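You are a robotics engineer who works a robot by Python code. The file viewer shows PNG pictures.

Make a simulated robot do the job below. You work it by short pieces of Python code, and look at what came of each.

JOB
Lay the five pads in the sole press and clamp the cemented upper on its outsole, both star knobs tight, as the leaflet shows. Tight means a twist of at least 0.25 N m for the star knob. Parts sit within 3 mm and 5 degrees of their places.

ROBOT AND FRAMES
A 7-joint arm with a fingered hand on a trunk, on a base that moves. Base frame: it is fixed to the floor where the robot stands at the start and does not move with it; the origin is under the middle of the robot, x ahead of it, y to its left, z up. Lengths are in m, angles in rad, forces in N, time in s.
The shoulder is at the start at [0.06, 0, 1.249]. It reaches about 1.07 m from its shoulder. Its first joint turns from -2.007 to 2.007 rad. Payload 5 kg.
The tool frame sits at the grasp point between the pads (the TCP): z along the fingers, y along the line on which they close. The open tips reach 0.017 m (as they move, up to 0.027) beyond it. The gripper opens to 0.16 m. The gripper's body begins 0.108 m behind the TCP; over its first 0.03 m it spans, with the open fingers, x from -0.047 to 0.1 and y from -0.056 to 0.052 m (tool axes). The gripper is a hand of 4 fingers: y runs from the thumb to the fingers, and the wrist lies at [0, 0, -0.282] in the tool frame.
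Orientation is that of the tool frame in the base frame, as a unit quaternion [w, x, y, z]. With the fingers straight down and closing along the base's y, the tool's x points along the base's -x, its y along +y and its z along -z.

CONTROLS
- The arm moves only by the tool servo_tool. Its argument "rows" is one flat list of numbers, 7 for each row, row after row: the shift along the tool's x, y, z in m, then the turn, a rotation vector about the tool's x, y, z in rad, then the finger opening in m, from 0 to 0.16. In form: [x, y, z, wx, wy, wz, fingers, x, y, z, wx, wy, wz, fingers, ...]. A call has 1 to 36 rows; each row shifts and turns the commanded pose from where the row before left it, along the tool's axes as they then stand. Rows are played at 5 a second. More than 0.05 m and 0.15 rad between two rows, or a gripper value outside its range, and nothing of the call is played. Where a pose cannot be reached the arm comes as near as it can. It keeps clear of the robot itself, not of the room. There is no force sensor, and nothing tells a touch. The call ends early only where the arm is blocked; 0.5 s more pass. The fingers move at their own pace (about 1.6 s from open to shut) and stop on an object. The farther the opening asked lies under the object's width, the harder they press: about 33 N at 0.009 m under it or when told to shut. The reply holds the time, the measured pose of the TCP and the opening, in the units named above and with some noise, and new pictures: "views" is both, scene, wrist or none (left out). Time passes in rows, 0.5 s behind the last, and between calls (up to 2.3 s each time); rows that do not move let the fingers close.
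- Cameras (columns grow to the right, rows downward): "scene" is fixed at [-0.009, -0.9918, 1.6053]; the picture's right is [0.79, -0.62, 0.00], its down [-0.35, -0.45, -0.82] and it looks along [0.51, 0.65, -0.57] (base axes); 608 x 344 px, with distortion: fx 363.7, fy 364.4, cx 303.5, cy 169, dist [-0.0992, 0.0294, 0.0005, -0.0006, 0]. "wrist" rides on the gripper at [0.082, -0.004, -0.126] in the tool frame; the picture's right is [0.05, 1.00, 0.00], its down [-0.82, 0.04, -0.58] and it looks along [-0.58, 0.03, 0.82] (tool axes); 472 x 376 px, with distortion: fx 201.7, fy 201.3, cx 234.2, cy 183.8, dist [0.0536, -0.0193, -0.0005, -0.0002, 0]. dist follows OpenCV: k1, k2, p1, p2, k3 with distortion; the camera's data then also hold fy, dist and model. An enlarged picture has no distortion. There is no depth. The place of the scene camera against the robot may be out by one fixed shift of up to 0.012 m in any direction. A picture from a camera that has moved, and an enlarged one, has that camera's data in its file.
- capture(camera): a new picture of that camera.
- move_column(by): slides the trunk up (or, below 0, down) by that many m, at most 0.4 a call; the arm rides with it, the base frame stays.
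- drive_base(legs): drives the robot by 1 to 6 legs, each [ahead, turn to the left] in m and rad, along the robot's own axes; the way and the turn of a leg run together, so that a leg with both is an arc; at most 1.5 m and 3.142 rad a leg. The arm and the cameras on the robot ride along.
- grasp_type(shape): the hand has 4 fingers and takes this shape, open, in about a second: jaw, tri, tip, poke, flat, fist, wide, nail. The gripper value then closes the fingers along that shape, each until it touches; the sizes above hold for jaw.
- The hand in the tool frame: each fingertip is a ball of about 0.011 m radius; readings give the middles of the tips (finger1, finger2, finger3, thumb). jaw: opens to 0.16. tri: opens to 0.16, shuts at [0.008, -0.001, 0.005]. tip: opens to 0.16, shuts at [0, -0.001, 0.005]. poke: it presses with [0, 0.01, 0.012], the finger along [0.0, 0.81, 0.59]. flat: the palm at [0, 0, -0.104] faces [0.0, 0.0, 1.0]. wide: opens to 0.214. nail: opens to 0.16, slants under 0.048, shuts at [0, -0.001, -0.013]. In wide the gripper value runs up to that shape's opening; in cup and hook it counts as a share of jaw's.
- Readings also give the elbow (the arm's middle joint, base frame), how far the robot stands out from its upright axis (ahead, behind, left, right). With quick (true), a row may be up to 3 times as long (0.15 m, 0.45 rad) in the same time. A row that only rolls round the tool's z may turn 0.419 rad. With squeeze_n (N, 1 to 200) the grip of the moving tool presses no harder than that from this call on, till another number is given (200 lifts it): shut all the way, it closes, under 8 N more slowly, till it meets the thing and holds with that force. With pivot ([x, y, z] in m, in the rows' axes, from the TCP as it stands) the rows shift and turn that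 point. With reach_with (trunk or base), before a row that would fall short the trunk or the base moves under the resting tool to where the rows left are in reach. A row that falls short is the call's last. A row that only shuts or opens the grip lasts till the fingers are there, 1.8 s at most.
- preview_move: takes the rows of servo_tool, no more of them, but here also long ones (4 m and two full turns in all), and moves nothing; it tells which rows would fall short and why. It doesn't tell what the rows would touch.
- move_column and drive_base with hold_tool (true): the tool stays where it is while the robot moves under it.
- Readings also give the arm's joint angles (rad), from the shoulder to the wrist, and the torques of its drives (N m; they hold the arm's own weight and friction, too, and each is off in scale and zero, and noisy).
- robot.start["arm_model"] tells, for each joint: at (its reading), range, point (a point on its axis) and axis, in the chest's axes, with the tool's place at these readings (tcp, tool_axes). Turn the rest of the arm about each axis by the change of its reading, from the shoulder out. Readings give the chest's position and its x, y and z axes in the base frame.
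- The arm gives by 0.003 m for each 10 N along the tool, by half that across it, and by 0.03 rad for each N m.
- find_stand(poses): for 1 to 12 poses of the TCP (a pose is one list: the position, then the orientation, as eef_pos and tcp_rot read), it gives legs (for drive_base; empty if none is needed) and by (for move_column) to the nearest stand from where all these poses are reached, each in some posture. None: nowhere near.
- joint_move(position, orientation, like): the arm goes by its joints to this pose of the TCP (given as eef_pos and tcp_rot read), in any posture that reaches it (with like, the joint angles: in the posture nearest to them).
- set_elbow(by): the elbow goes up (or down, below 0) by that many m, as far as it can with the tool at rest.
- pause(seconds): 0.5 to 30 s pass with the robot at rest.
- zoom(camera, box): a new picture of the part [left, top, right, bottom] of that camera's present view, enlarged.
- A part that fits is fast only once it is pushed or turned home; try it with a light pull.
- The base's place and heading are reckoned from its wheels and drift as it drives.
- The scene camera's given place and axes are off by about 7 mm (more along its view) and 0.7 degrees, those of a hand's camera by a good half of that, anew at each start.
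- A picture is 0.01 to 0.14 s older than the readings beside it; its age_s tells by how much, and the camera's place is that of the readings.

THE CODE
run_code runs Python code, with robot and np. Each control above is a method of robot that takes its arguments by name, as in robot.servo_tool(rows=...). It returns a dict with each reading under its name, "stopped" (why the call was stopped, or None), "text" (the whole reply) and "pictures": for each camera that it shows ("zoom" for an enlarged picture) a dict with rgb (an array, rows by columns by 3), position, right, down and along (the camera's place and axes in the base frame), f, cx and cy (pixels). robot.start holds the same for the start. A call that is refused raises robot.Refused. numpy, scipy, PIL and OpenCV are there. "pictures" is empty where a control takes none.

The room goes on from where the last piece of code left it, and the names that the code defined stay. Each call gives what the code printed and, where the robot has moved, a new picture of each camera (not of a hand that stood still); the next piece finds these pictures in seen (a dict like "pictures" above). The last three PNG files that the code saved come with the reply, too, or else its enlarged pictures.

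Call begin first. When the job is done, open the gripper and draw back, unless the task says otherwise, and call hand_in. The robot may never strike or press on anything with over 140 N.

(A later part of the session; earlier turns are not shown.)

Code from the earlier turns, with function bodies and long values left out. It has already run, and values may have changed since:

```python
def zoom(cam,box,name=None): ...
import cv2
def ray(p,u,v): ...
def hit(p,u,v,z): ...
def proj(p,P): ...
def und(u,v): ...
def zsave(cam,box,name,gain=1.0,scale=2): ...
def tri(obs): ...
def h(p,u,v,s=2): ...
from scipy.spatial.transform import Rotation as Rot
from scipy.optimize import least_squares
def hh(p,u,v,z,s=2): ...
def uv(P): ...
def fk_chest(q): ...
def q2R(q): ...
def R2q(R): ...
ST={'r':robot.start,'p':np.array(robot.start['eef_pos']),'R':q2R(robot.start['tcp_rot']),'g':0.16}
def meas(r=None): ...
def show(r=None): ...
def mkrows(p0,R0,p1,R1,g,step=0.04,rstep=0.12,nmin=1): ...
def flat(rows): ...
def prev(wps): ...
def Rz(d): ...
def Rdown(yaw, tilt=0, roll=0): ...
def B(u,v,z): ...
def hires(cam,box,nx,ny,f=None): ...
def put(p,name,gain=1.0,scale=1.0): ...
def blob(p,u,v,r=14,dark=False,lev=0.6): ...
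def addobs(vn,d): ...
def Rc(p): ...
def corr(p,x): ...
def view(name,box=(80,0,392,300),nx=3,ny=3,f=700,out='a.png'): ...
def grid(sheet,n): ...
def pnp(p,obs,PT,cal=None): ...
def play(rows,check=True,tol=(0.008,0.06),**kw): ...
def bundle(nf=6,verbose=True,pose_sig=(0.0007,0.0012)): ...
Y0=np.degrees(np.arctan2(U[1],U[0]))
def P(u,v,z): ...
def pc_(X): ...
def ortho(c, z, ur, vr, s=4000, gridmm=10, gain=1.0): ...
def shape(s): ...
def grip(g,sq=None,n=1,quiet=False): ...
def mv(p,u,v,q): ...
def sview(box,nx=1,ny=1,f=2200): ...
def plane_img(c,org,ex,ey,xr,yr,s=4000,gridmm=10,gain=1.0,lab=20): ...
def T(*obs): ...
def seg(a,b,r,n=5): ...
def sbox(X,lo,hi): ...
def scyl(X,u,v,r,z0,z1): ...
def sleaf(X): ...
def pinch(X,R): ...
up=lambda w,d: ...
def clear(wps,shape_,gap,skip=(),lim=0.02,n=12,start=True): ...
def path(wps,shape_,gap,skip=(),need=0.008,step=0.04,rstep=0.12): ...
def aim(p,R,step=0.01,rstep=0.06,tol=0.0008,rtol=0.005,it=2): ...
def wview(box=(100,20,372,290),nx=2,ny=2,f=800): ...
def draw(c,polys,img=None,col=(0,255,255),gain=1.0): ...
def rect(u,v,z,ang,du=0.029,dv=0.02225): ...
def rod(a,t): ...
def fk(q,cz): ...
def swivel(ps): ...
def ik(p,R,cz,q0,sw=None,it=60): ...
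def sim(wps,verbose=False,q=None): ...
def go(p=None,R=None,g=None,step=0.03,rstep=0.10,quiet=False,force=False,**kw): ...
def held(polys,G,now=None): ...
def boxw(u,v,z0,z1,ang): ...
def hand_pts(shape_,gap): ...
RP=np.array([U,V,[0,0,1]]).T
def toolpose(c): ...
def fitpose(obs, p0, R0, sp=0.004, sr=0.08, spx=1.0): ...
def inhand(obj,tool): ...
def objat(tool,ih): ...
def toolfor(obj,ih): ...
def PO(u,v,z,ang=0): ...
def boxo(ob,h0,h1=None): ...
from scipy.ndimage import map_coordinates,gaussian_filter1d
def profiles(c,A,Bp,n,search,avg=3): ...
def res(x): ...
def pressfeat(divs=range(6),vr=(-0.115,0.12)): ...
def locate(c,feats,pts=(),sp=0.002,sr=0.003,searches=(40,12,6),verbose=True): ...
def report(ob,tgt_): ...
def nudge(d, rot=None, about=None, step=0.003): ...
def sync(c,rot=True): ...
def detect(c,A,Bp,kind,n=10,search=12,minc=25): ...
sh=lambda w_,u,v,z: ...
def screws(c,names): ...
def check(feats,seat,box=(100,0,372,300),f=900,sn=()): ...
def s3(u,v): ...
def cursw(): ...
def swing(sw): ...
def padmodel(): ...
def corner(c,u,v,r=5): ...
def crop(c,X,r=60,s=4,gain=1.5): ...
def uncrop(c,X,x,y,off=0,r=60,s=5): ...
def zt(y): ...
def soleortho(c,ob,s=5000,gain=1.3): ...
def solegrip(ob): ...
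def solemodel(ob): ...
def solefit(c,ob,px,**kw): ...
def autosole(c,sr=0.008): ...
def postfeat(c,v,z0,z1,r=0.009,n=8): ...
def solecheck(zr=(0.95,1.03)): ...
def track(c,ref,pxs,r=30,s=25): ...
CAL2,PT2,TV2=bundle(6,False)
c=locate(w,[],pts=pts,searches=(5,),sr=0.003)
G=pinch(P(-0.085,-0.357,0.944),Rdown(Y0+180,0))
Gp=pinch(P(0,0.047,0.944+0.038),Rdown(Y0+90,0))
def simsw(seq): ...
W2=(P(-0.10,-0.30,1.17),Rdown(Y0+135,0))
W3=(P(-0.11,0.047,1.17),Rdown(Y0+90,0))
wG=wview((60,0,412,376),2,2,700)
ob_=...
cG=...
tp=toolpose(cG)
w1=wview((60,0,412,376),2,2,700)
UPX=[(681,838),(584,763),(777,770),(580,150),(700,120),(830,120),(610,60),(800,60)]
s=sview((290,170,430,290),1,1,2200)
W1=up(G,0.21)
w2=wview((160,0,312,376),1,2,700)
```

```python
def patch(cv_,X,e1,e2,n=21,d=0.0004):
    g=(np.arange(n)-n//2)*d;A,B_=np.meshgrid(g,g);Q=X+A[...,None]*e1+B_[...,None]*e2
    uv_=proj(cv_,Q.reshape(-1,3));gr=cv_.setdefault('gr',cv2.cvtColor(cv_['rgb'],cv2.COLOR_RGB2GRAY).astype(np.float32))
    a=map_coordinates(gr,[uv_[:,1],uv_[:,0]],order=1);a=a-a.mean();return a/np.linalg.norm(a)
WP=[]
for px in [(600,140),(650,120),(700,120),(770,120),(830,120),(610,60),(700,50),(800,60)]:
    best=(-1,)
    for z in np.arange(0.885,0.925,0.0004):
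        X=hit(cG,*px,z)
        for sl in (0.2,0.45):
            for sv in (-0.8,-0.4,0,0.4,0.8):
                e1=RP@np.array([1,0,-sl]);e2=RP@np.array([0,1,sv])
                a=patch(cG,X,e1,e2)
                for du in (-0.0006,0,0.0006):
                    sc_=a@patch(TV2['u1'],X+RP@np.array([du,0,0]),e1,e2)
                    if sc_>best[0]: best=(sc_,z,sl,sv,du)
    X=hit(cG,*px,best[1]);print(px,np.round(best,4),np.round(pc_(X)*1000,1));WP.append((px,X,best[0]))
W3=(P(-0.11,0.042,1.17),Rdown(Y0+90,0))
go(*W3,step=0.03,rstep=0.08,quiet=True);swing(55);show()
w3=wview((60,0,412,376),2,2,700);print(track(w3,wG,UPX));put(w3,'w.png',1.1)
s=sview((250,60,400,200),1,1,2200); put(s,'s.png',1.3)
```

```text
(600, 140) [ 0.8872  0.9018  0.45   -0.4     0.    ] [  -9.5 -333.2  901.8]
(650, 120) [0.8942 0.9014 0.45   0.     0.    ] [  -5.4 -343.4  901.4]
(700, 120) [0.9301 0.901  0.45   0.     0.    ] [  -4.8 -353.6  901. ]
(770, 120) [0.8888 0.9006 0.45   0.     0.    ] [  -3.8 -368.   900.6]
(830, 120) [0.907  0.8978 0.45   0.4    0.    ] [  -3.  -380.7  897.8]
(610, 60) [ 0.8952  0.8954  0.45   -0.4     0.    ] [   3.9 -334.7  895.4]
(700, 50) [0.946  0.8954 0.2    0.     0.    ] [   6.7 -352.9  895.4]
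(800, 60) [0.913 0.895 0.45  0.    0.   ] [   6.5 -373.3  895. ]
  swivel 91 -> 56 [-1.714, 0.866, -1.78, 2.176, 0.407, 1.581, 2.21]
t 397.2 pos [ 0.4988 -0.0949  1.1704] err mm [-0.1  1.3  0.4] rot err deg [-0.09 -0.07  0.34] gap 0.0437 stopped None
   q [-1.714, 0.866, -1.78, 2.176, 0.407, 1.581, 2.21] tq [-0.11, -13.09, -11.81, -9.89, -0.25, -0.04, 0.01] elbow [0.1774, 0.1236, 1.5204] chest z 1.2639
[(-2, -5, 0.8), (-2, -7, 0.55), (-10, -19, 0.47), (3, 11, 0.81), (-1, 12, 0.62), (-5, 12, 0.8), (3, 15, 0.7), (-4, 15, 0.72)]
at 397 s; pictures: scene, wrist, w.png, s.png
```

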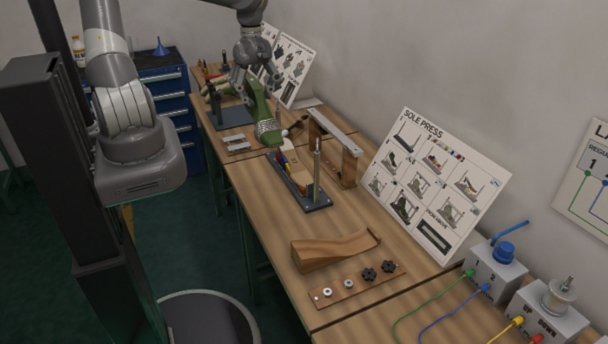

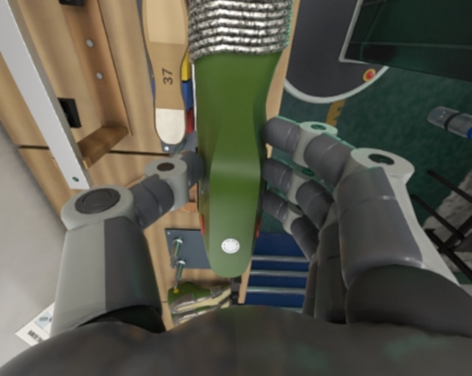

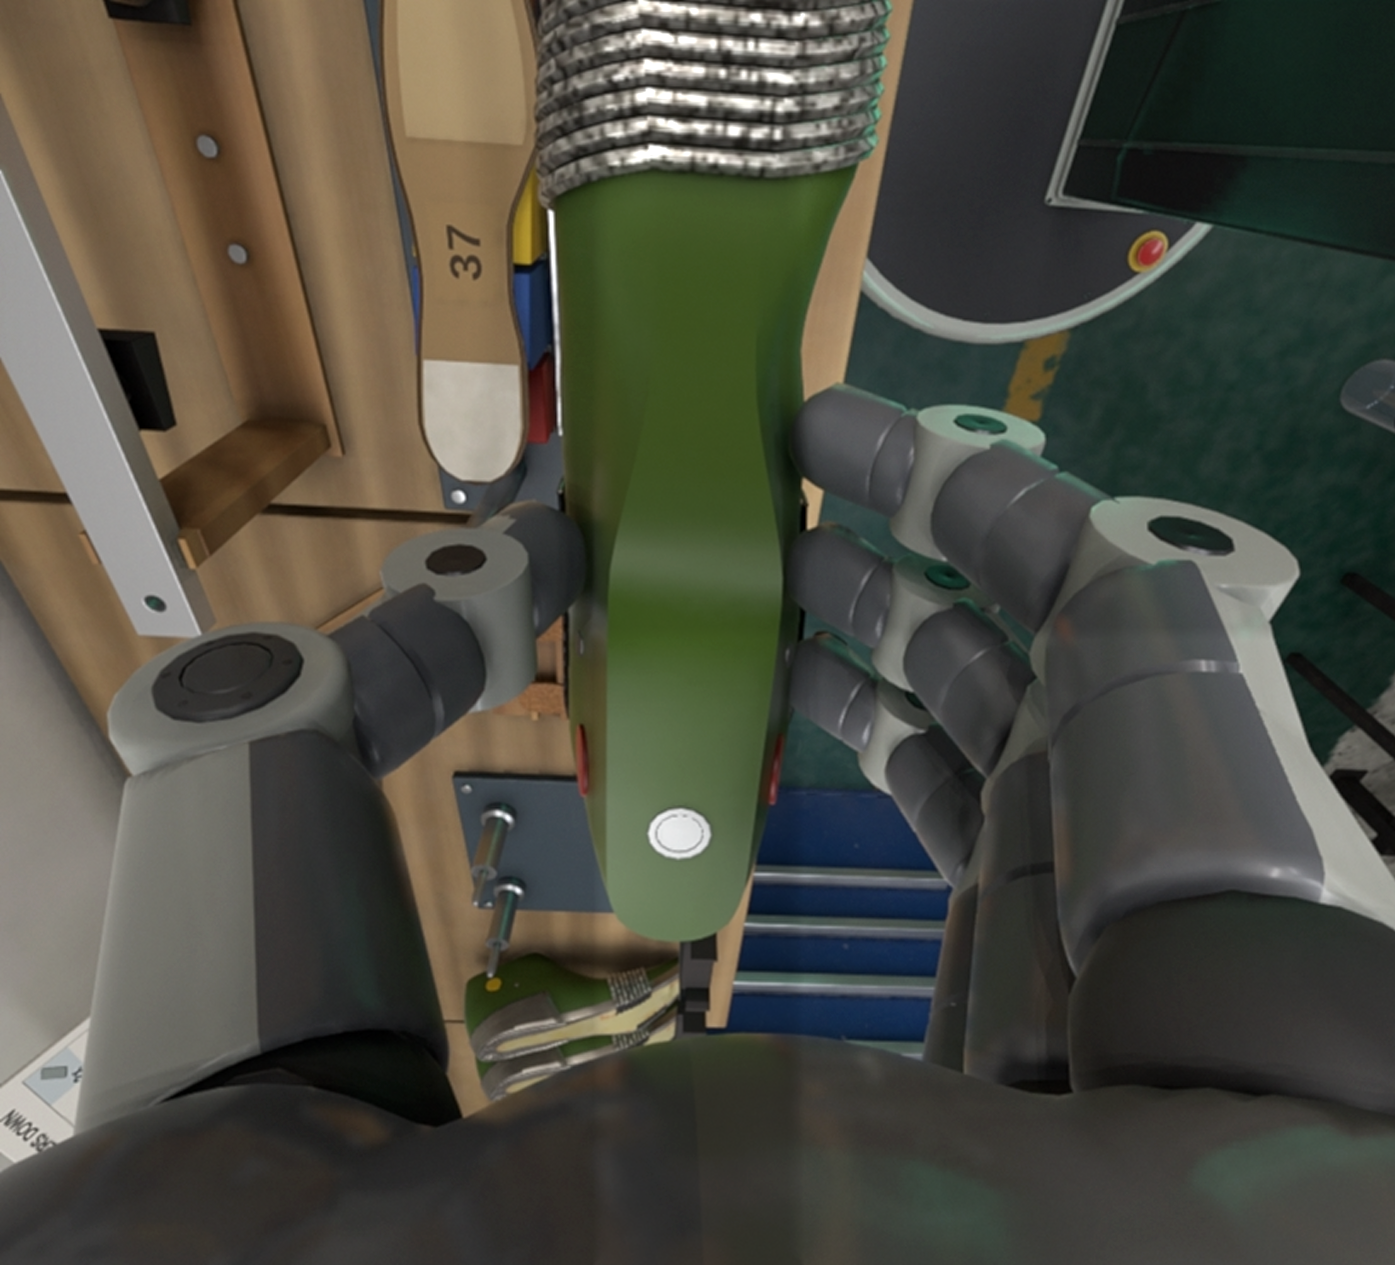

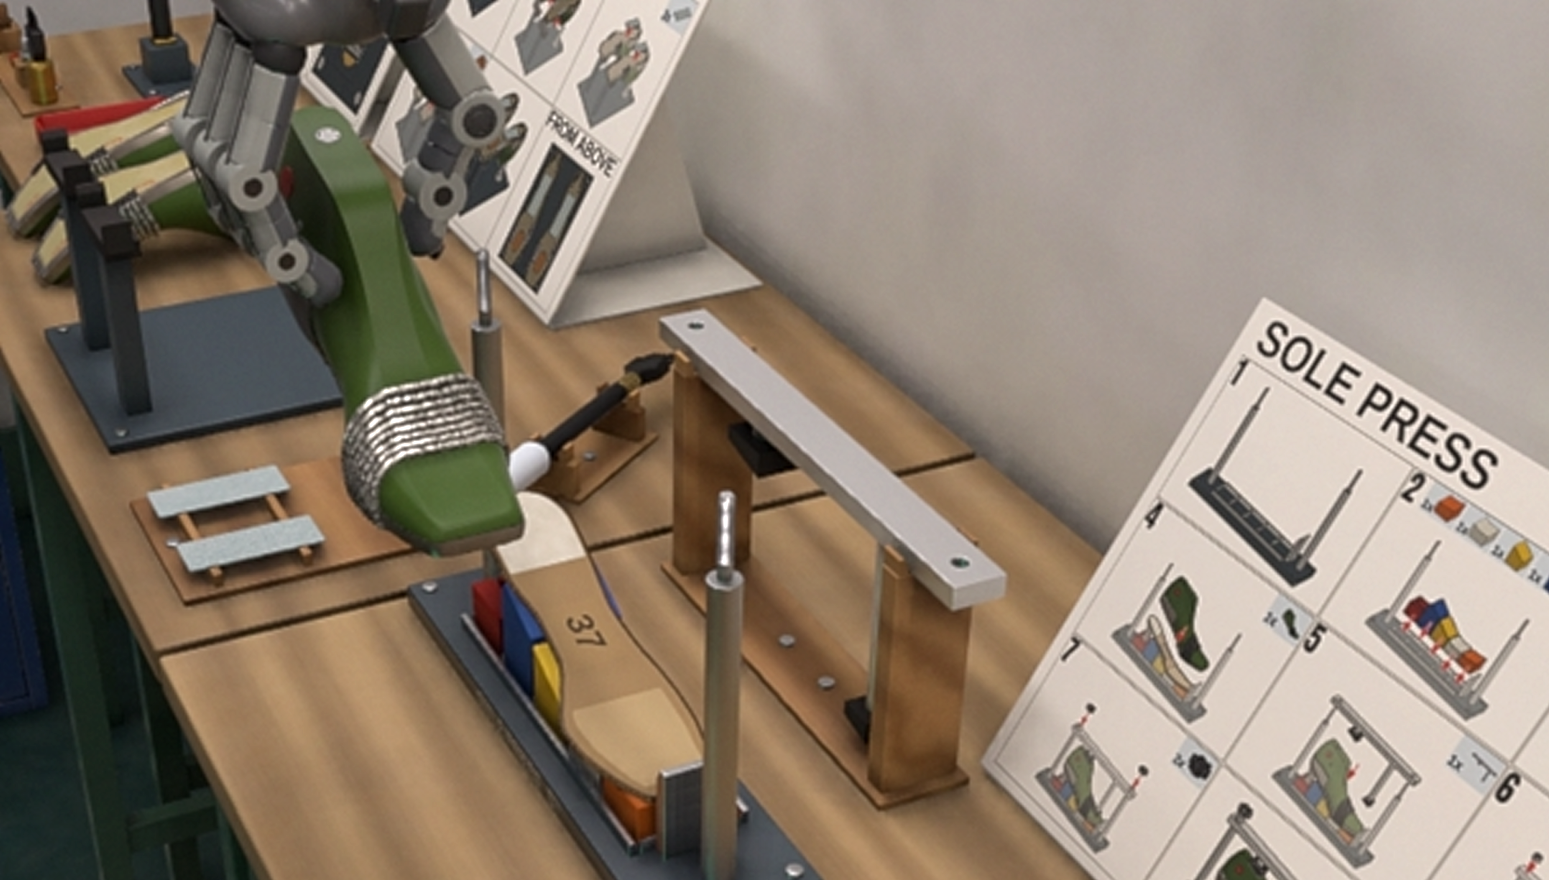

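```python
obW=(P(-0.085,-0.3571,0.944),RP@Rz(90))
toO=lambda X:obW[1].T@(X-obW[0])
UM={k:toO(PT2[k]) for k in('disc','dot+','dot-','pin+','pin-','cnt+','cnt-')}
IH0=inhand(obW,toolpose(cG));IH=IH0
# toe outline from the top view
toe2=[(497,385),(531,222),(540,208),(600,209),(668,215),(680,228),(694,375)]
TOE=[toO(hit(TV2['u2'],a,b,z)) for (a,b),z in zip(toe2,[0.868,0.872,0.872,0.872,0.872,0.872,0.868])];print(np.round(np.array(TOE)*1000,1))
def hp(cv_):
    if 'hp' not in cv_:
        g=np.log(cv2.cvtColor(cv_['rgb'],cv2.COLOR_RGB2GRAY).astype(np.float32)+20);cv_['hp']=cv2.GaussianBlur(g,(0,0),1.0)-cv2.GaussianBlur(g,(0,0),6)
    return cv_['hp']
def samp(cv_,Q,d=(0,0)):
    uv_=proj(cv_,Q);a=map_coordinates(hp(cv_),[uv_[:,1]+d[1],uv_[:,0]+d[0]],order=1);a=a-a.mean();return a/np.linalg.norm(a)
g_=(np.arange(25)-12)*0.0005;A_,B_=np.meshgrid(g_,g_)
UP=[]
for (px,X,_),sv in zip(WP,[-.4,0,0,0,.4,-.4,0,0]):
    Q=X+A_.reshape(-1,1)*(RP@[1,0,-0.45])+B_.reshape(-1,1)*(RP@[0,1,sv]);UP.append((toO(X),np.array([toO(x) for x in Q]),samp(cG,Q)))
def redblob(cv_,u,v,r=50):
    u,v=int(u),int(v);a=cv_['rgb'][v-r:v+r,u-20:u+20].astype(float);m=(a[...,0]>1.25*a[...,1]+5).astype(float)
    ys,xs=np.nonzero(m);return np.array([xs.mean()+u-20,ys.mean()+v-r])
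ref_={k:redblob(cG,*proj(cG,PT2[k])[0])-proj(cG,PT2[k])[0] for k in('dot+','dot-')}
ref_['disc']=np.array(blob(cG,*proj(cG,PT2['disc'])[0],r=45,lev=0.5))-proj(cG,PT2['disc'])[0];print(ref_)
from scipy.optimize import minimize
def upfit(cv_,rng=16,vb=True):
    global IH
    tl=toolpose(cv_);ob=objat(tl,IH)
    for it in range(2):
        obs=[];sc=[]
        for Xo,Qo,a in UP:
            Q=ob[0]+Qo@ob[1].T;R_=rng if it==0 else 2
            b=max((a@samp(cv_,Q,(dx,dy)),dx,dy) for dx in range(-min(R_,5),min(R_,5)+1) for dy in range(-R_,R_+1))
            r_=minimize(lambda d:-a@samp(cv_,Q,d),b[1:],method='Nelder-Mead',options=dict(xatol=0.05,initial_simplex=np.array(b[1:])+np.array([[0,0],[.6,0],[0,.6]])))
            sc.append(round(-r_.fun,2))
            if -r_.fun>0.5: obs.append((Xo,proj(cv_,ob[0]+ob[1]@Xo)[0]+r_.x))
        for k in('dot+','dot-'): obs.append((UM[k],redblob(cv_,*proj(cv_,ob[0]+ob[1]@UM[k])[0])-ref_[k]))
        o=np.array(blob(cv_,*proj(cv_,ob[0]+ob[1]@UM['disc'])[0],r=45,lev=0.5))-ref_['disc'];obs+= [(UM['disc'],o)]*2
        o0=objat(tl,IH0)
        def res(x):
            R=o0[1]@Rot.from_rotvec(x[3:]).as_matrix();p=o0[0]+o0[1]@x[:3]
            return np.r_[np.concatenate([proj(cv_,p+R@X)[0]-o for X,o in obs])/0.7,x[:3]/0.002,x[3:]/[0.2,0.03,0.03]]
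        s_=least_squares(res,np.zeros(6),x_scale=0.001,loss='soft_l1');x=s_.x
        ob=(o0[0]+o0[1]@x[:3],o0[1]@Rot.from_rotvec(x[3:]).as_matrix())
    IH=inhand(ob,tl)
    if vb: print('  in-hand change mm',np.round(x[:3]*1000,2),'deg',np.round(np.degrees(x[3:]),2),'ncc',min(sc),'rms px %.2f'%(np.std(s_.fun[:-6])*0.7))
    return ob
def upmodel(ob):
    f=lambda L:[ob[0]+ob[1]@np.array(x) for x in L]
    return [f(TOE),f([UM['disc']+0.0055*np.array([np.cos(a),np.sin(a),0]) for a in np.linspace(0,6.3,16)])]+[f([UM[k]+0.008*np.array([0,np.cos(a),np.sin(a)]) for a in np.linspace(0,6.3,16)]) for k in('dot-',)]
upfit(w1);upfit(w2) if False else None
ob=upfit(w3)
seatU=PO(0,0.0455,0.982,0)
report(ob,seatU)
put(draw(s,upmodel(ob),gain=1.3),'s.png')
```

```text
[[  35.  -110.7  -76. ]
 [  24.7 -159.3  -72. ]
 [  21.9 -163.4  -72. ]
 [   2.3 -164.4  -72. ]
 [ -20.  -164.2  -72. ]
 [ -24.2 -160.8  -72. ]
 [ -33.6 -118.1  -76. ]]
{'dot+': array([0.1309, 2.378 ]), 'dot-': array([-1.8588,  2.6538]), 'disc': array([-0.4318, -0.4149])}
  in-hand change mm [ 0.04  0.11 -0.1 ] deg [ 0.06 -0.13  0.05] ncc 0.99 rms px 0.24
  in-hand change mm [ 0.27  0.28 -1.2 ] deg [ 2.22  0.33 -0.08] ncc 0.85 rms px 0.87
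  object - target: mm [-109.77   -1.95  180.93] deg [ 2.    0.46 -0.43]
at 397 s; pictures: s.png
```

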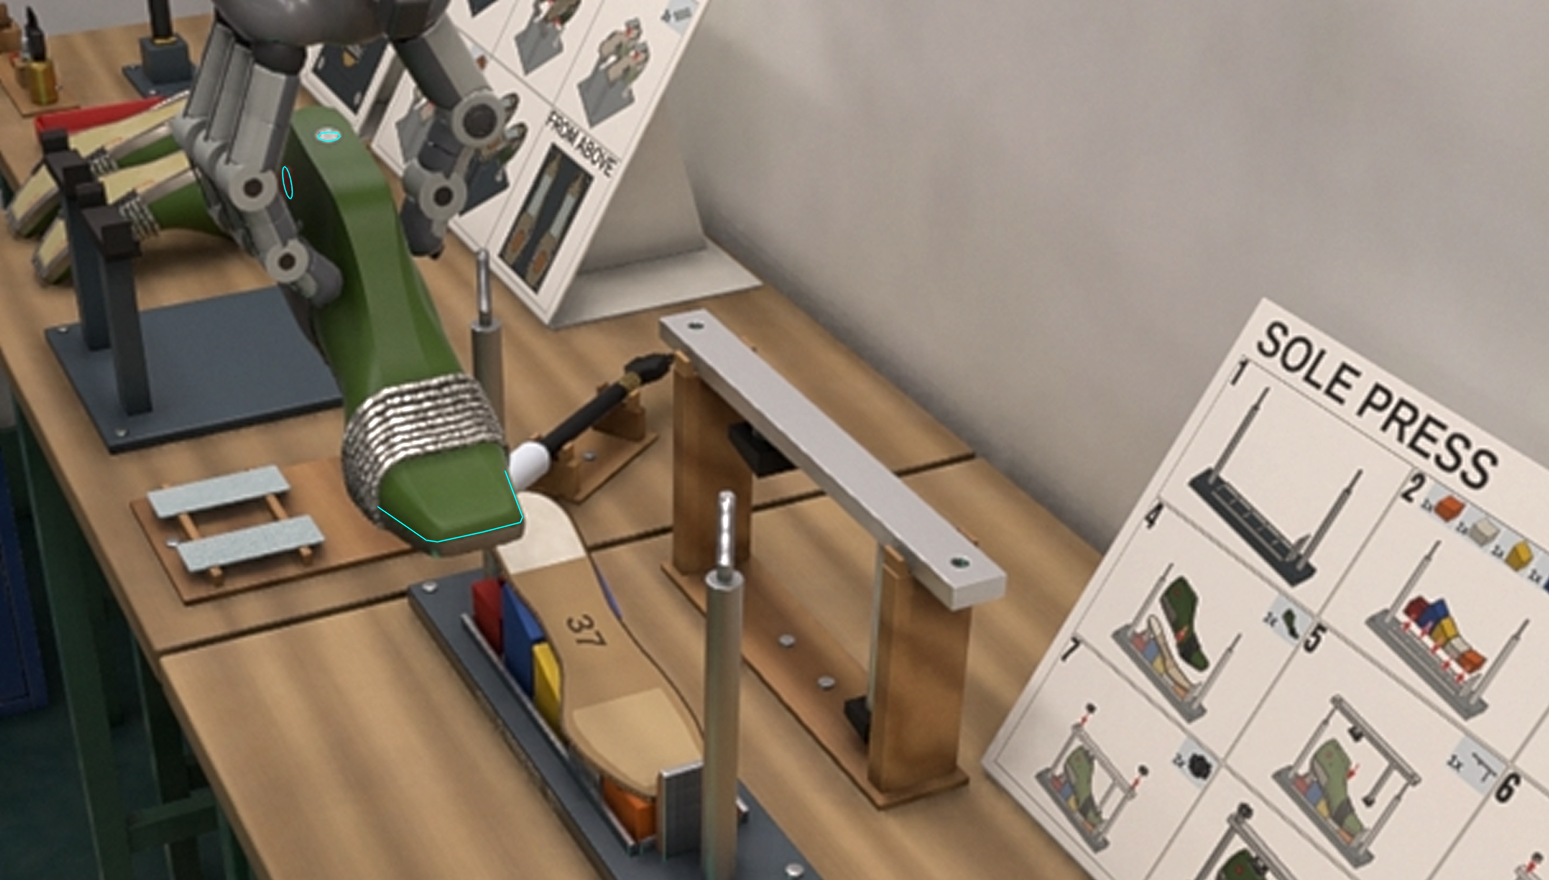

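```python
T1=toolfor(up(seatU,0.185),IH);T2=toolfor(up(seatU,0.03),IH)
print(clear([T1,T2],'jaw',0.05,skip=('sole',),lim=0.05))
go(*T1,step=0.025,quiet=True);go(*T2,step=0.02)
w4=wview((0,0,472,330),3,2,700);ob=upfit(w4);report(ob,seatU);put(w4,'w.png',1.1)
s=sview((255,95,345,215),1,1,3000); put(draw(s,upmodel(ob),gain=1.3),'s.png')
```

```text
clear: {'postF': (48.8, 'palm', 1, 1.0)}
0.04876317294501063
t 400.7 pos [ 0.6033 -0.116   1.0181] err mm [-2.9  0.9 -0.1] rot err deg [-0.1  -0.17  0.09] gap 0.0436 stopped None
   q [-1.306, 1.115, -1.347, 1.981, 0.794, 1.391, 2.18] tq [0.54, -20.59, -14.75, -4.68, -0.21, -0.13, -0.12] elbow [0.3169, 0.1319, 1.4275] chest z 1.2653
   predicted [-1.3   1.12 -1.36  1.97  0.79  1.41  2.17]
  in-hand change mm [ 0.26  0.39 -1.73] deg [2.85 0.56 0.  ] ncc 0.82 rms px 1.17
  object - target: mm [ 0.09 -0.16 28.12] deg [0.58 0.11 0.2 ]
at 401 s; pictures: scene, wrist, w.png, s.png
```

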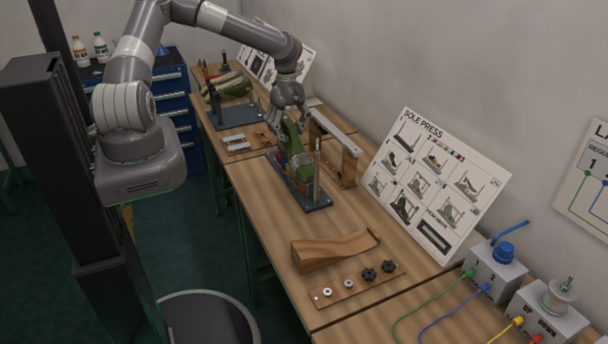

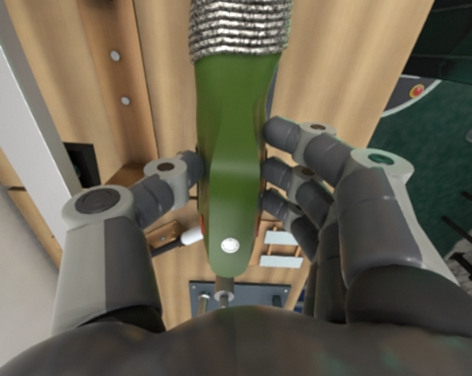

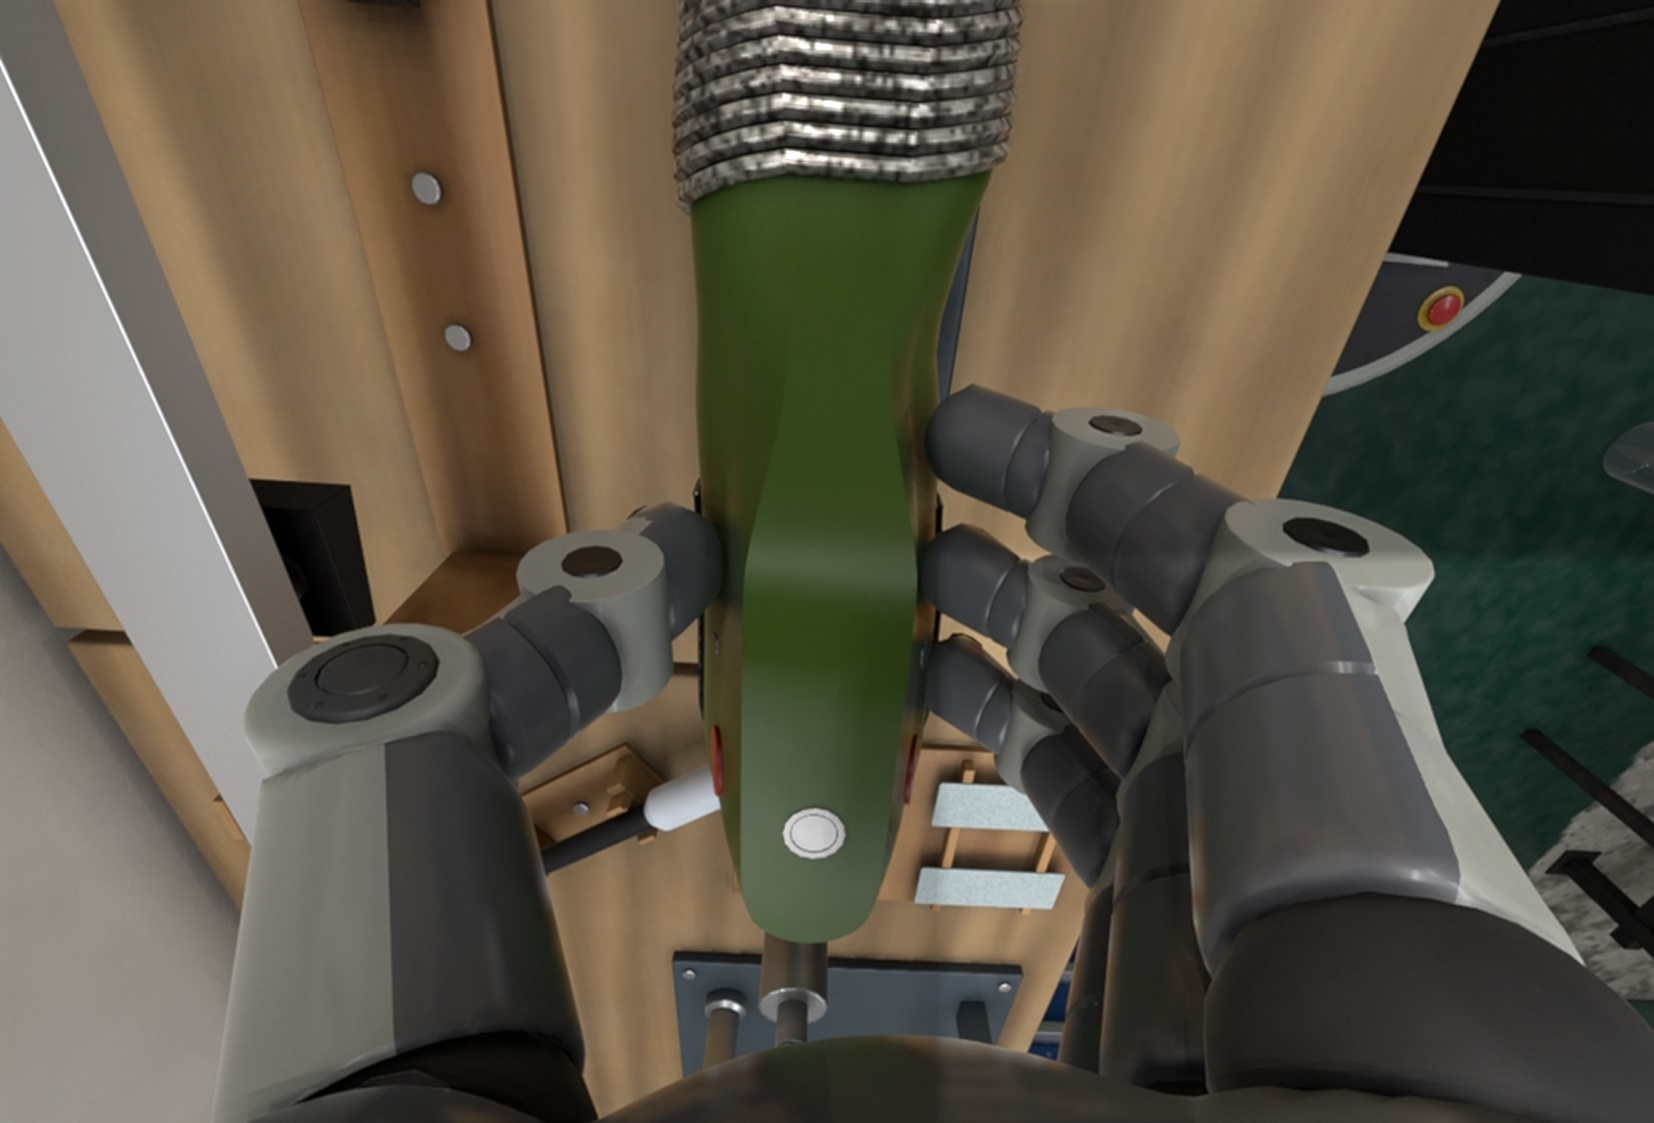

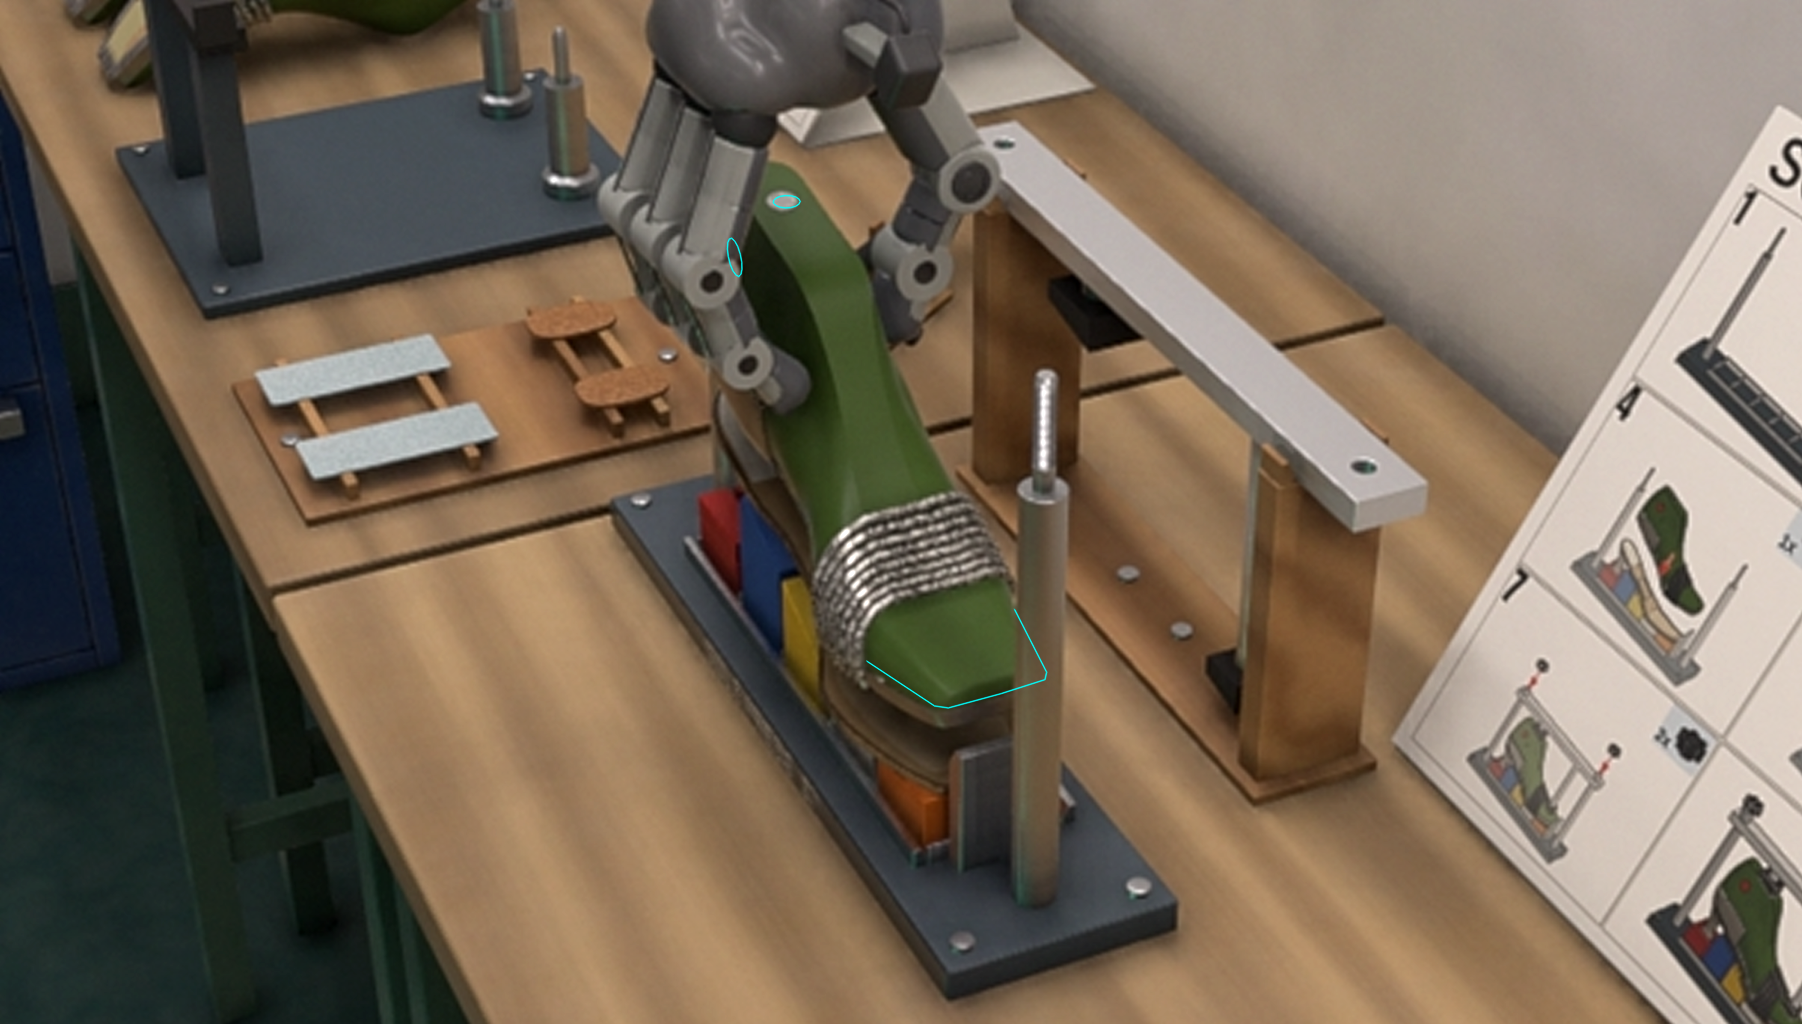

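```python
def upcheck(w=None):
    w=w or wview((0,0,472,330),3,2,700);pts=screws(w,['S1','S2'])
    c=locate(w,postfeat(w,0.1552,1.033,1.047,n=6),pts=pts,searches=(14,6,4),sr=0.002)
    print('  screw res',[np.round(proj(c,X)[0]-o,1) for X,o in pts],'shoulder px',np.round(proj(c,P(0,.1552,1.051))[0]))
    ob=upfit(c);e,er=report(ob,seatU);print('  toe',np.round(pc_(ob[0]+ob[1]@TOE[3])*1000,1));return c,ob,e,er
c,ob,e,er=upcheck(w4)
shl=[P(0.009*np.cos(a),0.1552+0.009*np.sin(a),1.051) for a in np.linspace(0,6.3,24)]
put(draw(c,[shl])[850:1100,650:950],'w.png',scale=3)
```

```text
locate n 12 inl 11 med px 0.24 shift mm [-1.38 -0.1  -0.2 ] mrad [-0.   0.3  0.1]
  screw res [array([ 0.1, -0. ]), array([-0.1,  0. ])] shoulder px [ 792. 1010.]
  in-hand change mm [ 0.26  0.39 -1.72] deg [ 2.85  0.56 -0.  ] ncc 0.82 rms px 1.17
  object - target: mm [-1.33 -0.27 27.93] deg [0.58 0.12 0.21]
  toe [   1.5 -118.4  936.3]
at 401 s; pictures: w.png
```

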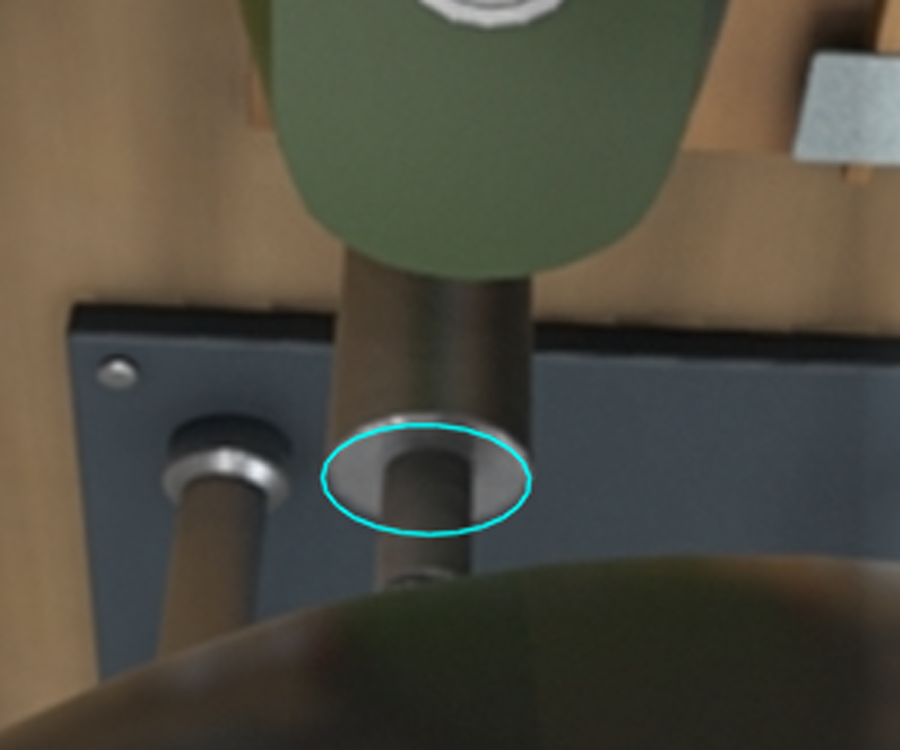

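```python
nudge((1.2,0,-21),rot=(-0.9,-0.1,-0.2),about=ob[0],step=0.005)
c,ob,e,er=upcheck();show()
s=sview((262,125,335,215),1,1,3000); put(draw(s,upmodel(ob),gain=1.4),'s.png')
```

```text
locate n 5 inl 5 med px 0.23 shift mm [ 0.58 -0.24 -1.37] mrad [-0.1  0.6 -0.6]
  screw res [array([ 0.3, -0.1]), array([-0.1,  0.1])] shoulder px [ 793. 1111.]
  in-hand change mm [ 0.29  0.21 -1.47] deg [ 3.17  0.59 -0.01] ncc 0.82 rms px 0.21
  object - target: mm [0.27 1.04 5.63] deg [ 0.   -0.11  0.1 ]
  toe [   3.  -117.8  915.6]
t 402.1 pos [ 0.6065 -0.1149  0.9958] err mm [-0.9  2.2 -1.4] rot err deg [-0.09 -0.26  0.29] gap 0.0436 stopped None
   q [-1.302, 1.159, -1.318, 1.977, 0.843, 1.361, 2.189] tq [0.15, -22.65, -15.28, -5.18, -0.28, -0.15, -0.02] elbow [0.3217, 0.1376, 1.412] chest z 1.2653
at 402 s; pictures: scene, wrist, s.png
```

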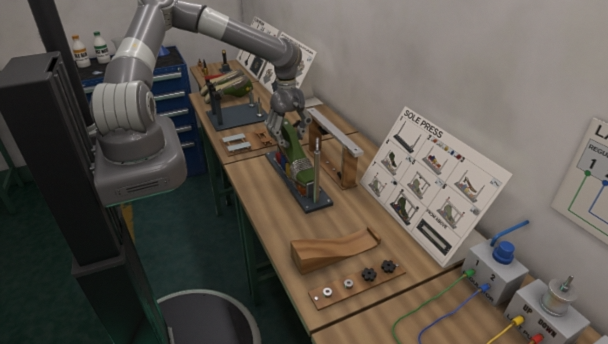

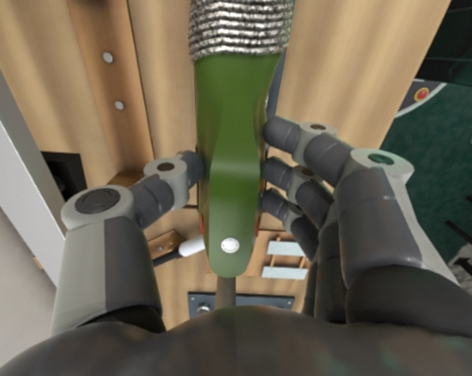

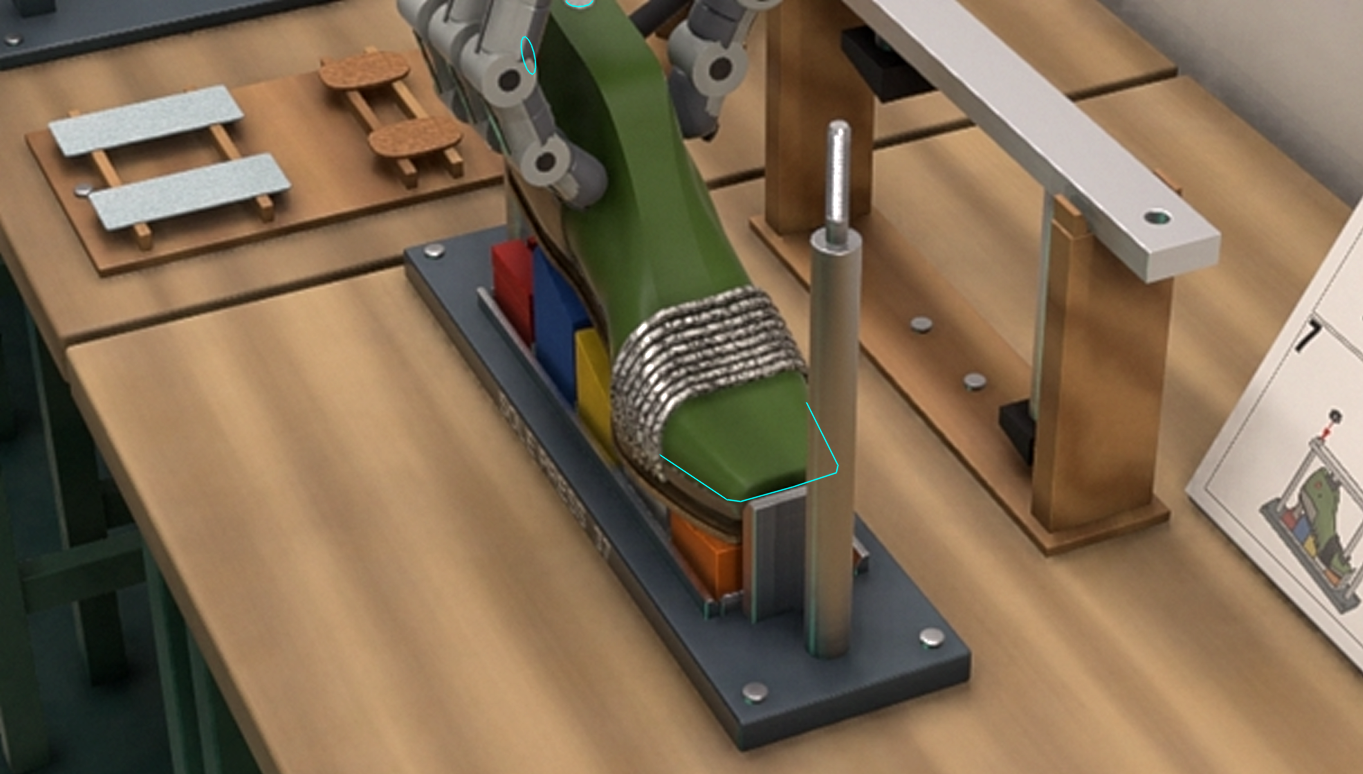

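```python
def upcheck(w=None,zr=(1.005,1.022)):
    w=w or wview((60,0,330,330),2,2,700);pts=screws(w,['S1','S2'])
    c=locate(w,postfeat(w,0.1552,*zr,n=6),pts=pts,searches=(10,6,4),sr=0.002)
    ob=upfit(c,rng=7);e,er=report(ob,seatU);print('  toe',np.round(pc_(ob[0]+ob[1]@TOE[3])*1000,1));return c,ob,e,er
nudge((-0.4,-1.0,-3.5),rot=(0,0,-0.3),about=ob[0],step=0.002)
c,ob,e,er=upcheck();show()
nudge((0,0,-2.5),step=0.002)
c,ob,e,er=upcheck();show()
s=sview((262,125,335,215),1,1,3000); put(draw(s,upmodel(ob),gain=1.4),'s.png')
```

```text
locate n 12 inl 12 med px 0.45 shift mm [ 0.23 -0.66 -1.6 ] mrad [-0.   0.7 -0.3]
  in-hand change mm [ 0.26  0.3  -1.49] deg [3.1  0.61 0.02] ncc 0.83 rms px 0.89
  object - target: mm [-0.28 -0.97  2.59] deg [ 0.03 -0.06 -0.4 ]
  toe [   1.  -119.8  912.5]
t 403.0 pos [ 0.6057 -0.1178  0.9917] err mm [-1.   0.1 -2. ] rot err deg [-0.16 -0.18  0.01] gap 0.0436 stopped None
   q [-1.297, 1.164, -1.314, 1.981, 0.853, 1.356, 2.189] tq [-0.12, -22.83, -15.34, -4.83, -0.29, -0.1, 0.06] elbow [0.3195, 0.137, 1.4117] chest z 1.2653
  locate n 12 inl 12 med px 0.34 shift mm [ 0.54 -0.91 -0.65] mrad [-0.1  0.2 -0.4]
  in-hand change mm [ 0.91  0.12 -1.41] deg [2.82 1.32 0.09] ncc 0.82 rms px 1.20
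  object - target: mm [ 0.88 -0.61  0.14] deg [-0.25  0.67 -0.3 ]
  toe [   1.5 -119.8  910.8]
t 403.7 pos [ 0.6066 -0.117   0.989 ] err mm [-0.1  0.9 -2.2] rot err deg [-0.16 -0.18  0.01] gap 0.0436 stopped None
   q [-1.295, 1.168, -1.309, 1.979, 0.859, 1.354, 2.19] tq [0.64, -22.14, -15.53, -4.86, -0.16, -0.26, -0.02] elbow [0.3216, 0.1382, 1.4056] chest z 1.2653
at 404 s; pictures: scene, wrist, s.png
```

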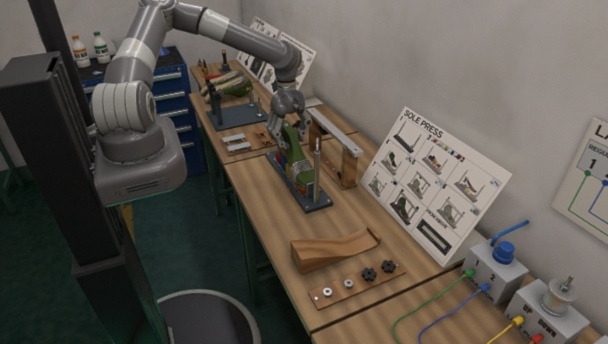

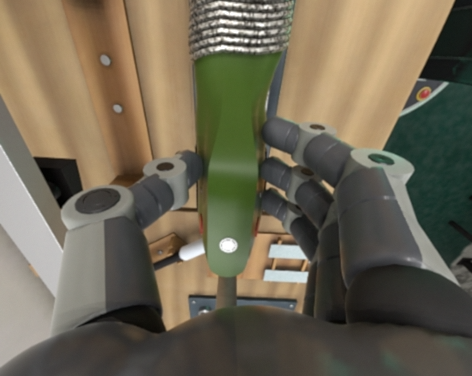

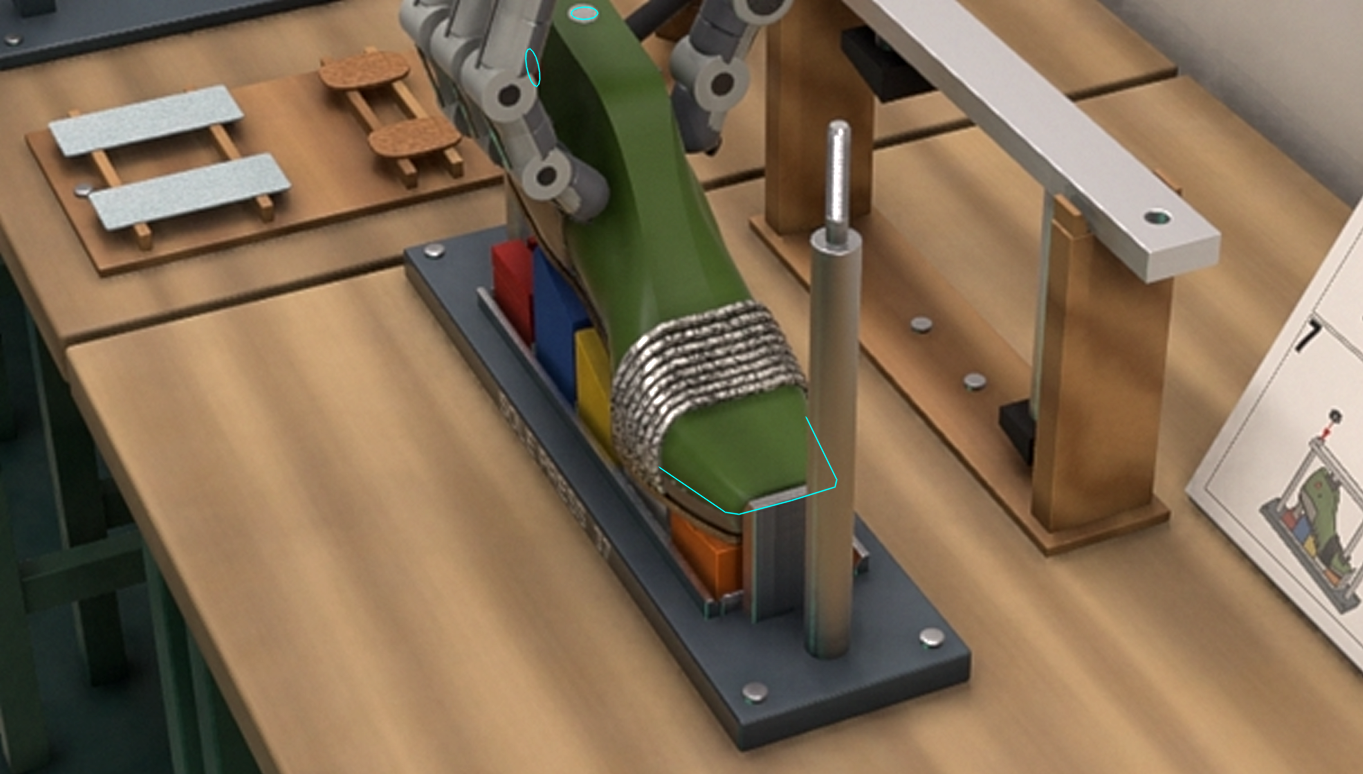

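```python
nudge((-0.3,0,-1.5),step=0.002)
c,ob,e,er=upcheck();show()
s=zoom('scene',(268,140,322,200)) if False else sview((268,135,325,205),1,1,3000); put(s,'s.png',1.6,1.6)
```

```text
locate n 12 inl 12 med px 0.41 shift mm [ 0.26 -0.96  0.14] mrad [-0.1 -0.1 -0. ]
  in-hand change mm [ 0.93  0.27 -1.55] deg [2.77 1.26 0.03] ncc 0.82 rms px 0.97
  object - target: mm [ 0.04 -0.6  -1.15] deg [-0.32  0.57 -0.29]
  toe [   0.8 -119.9  909.7]
t 404.2 pos [ 0.6057 -0.1172  0.9891] err mm [-0.8  0.7 -0.6] rot err deg [-0.09 -0.26  0.27] gap 0.0436 stopped None
   q [-1.297, 1.168, -1.309, 1.983, 0.862, 1.351, 2.189] tq [0.26, -22.46, -14.86, -4.23, -0.12, -0.18, -0.02] elbow [0.3216, 0.1369, 1.4064] chest z 1.2653
at 404 s; pictures: scene, wrist, s.png
```

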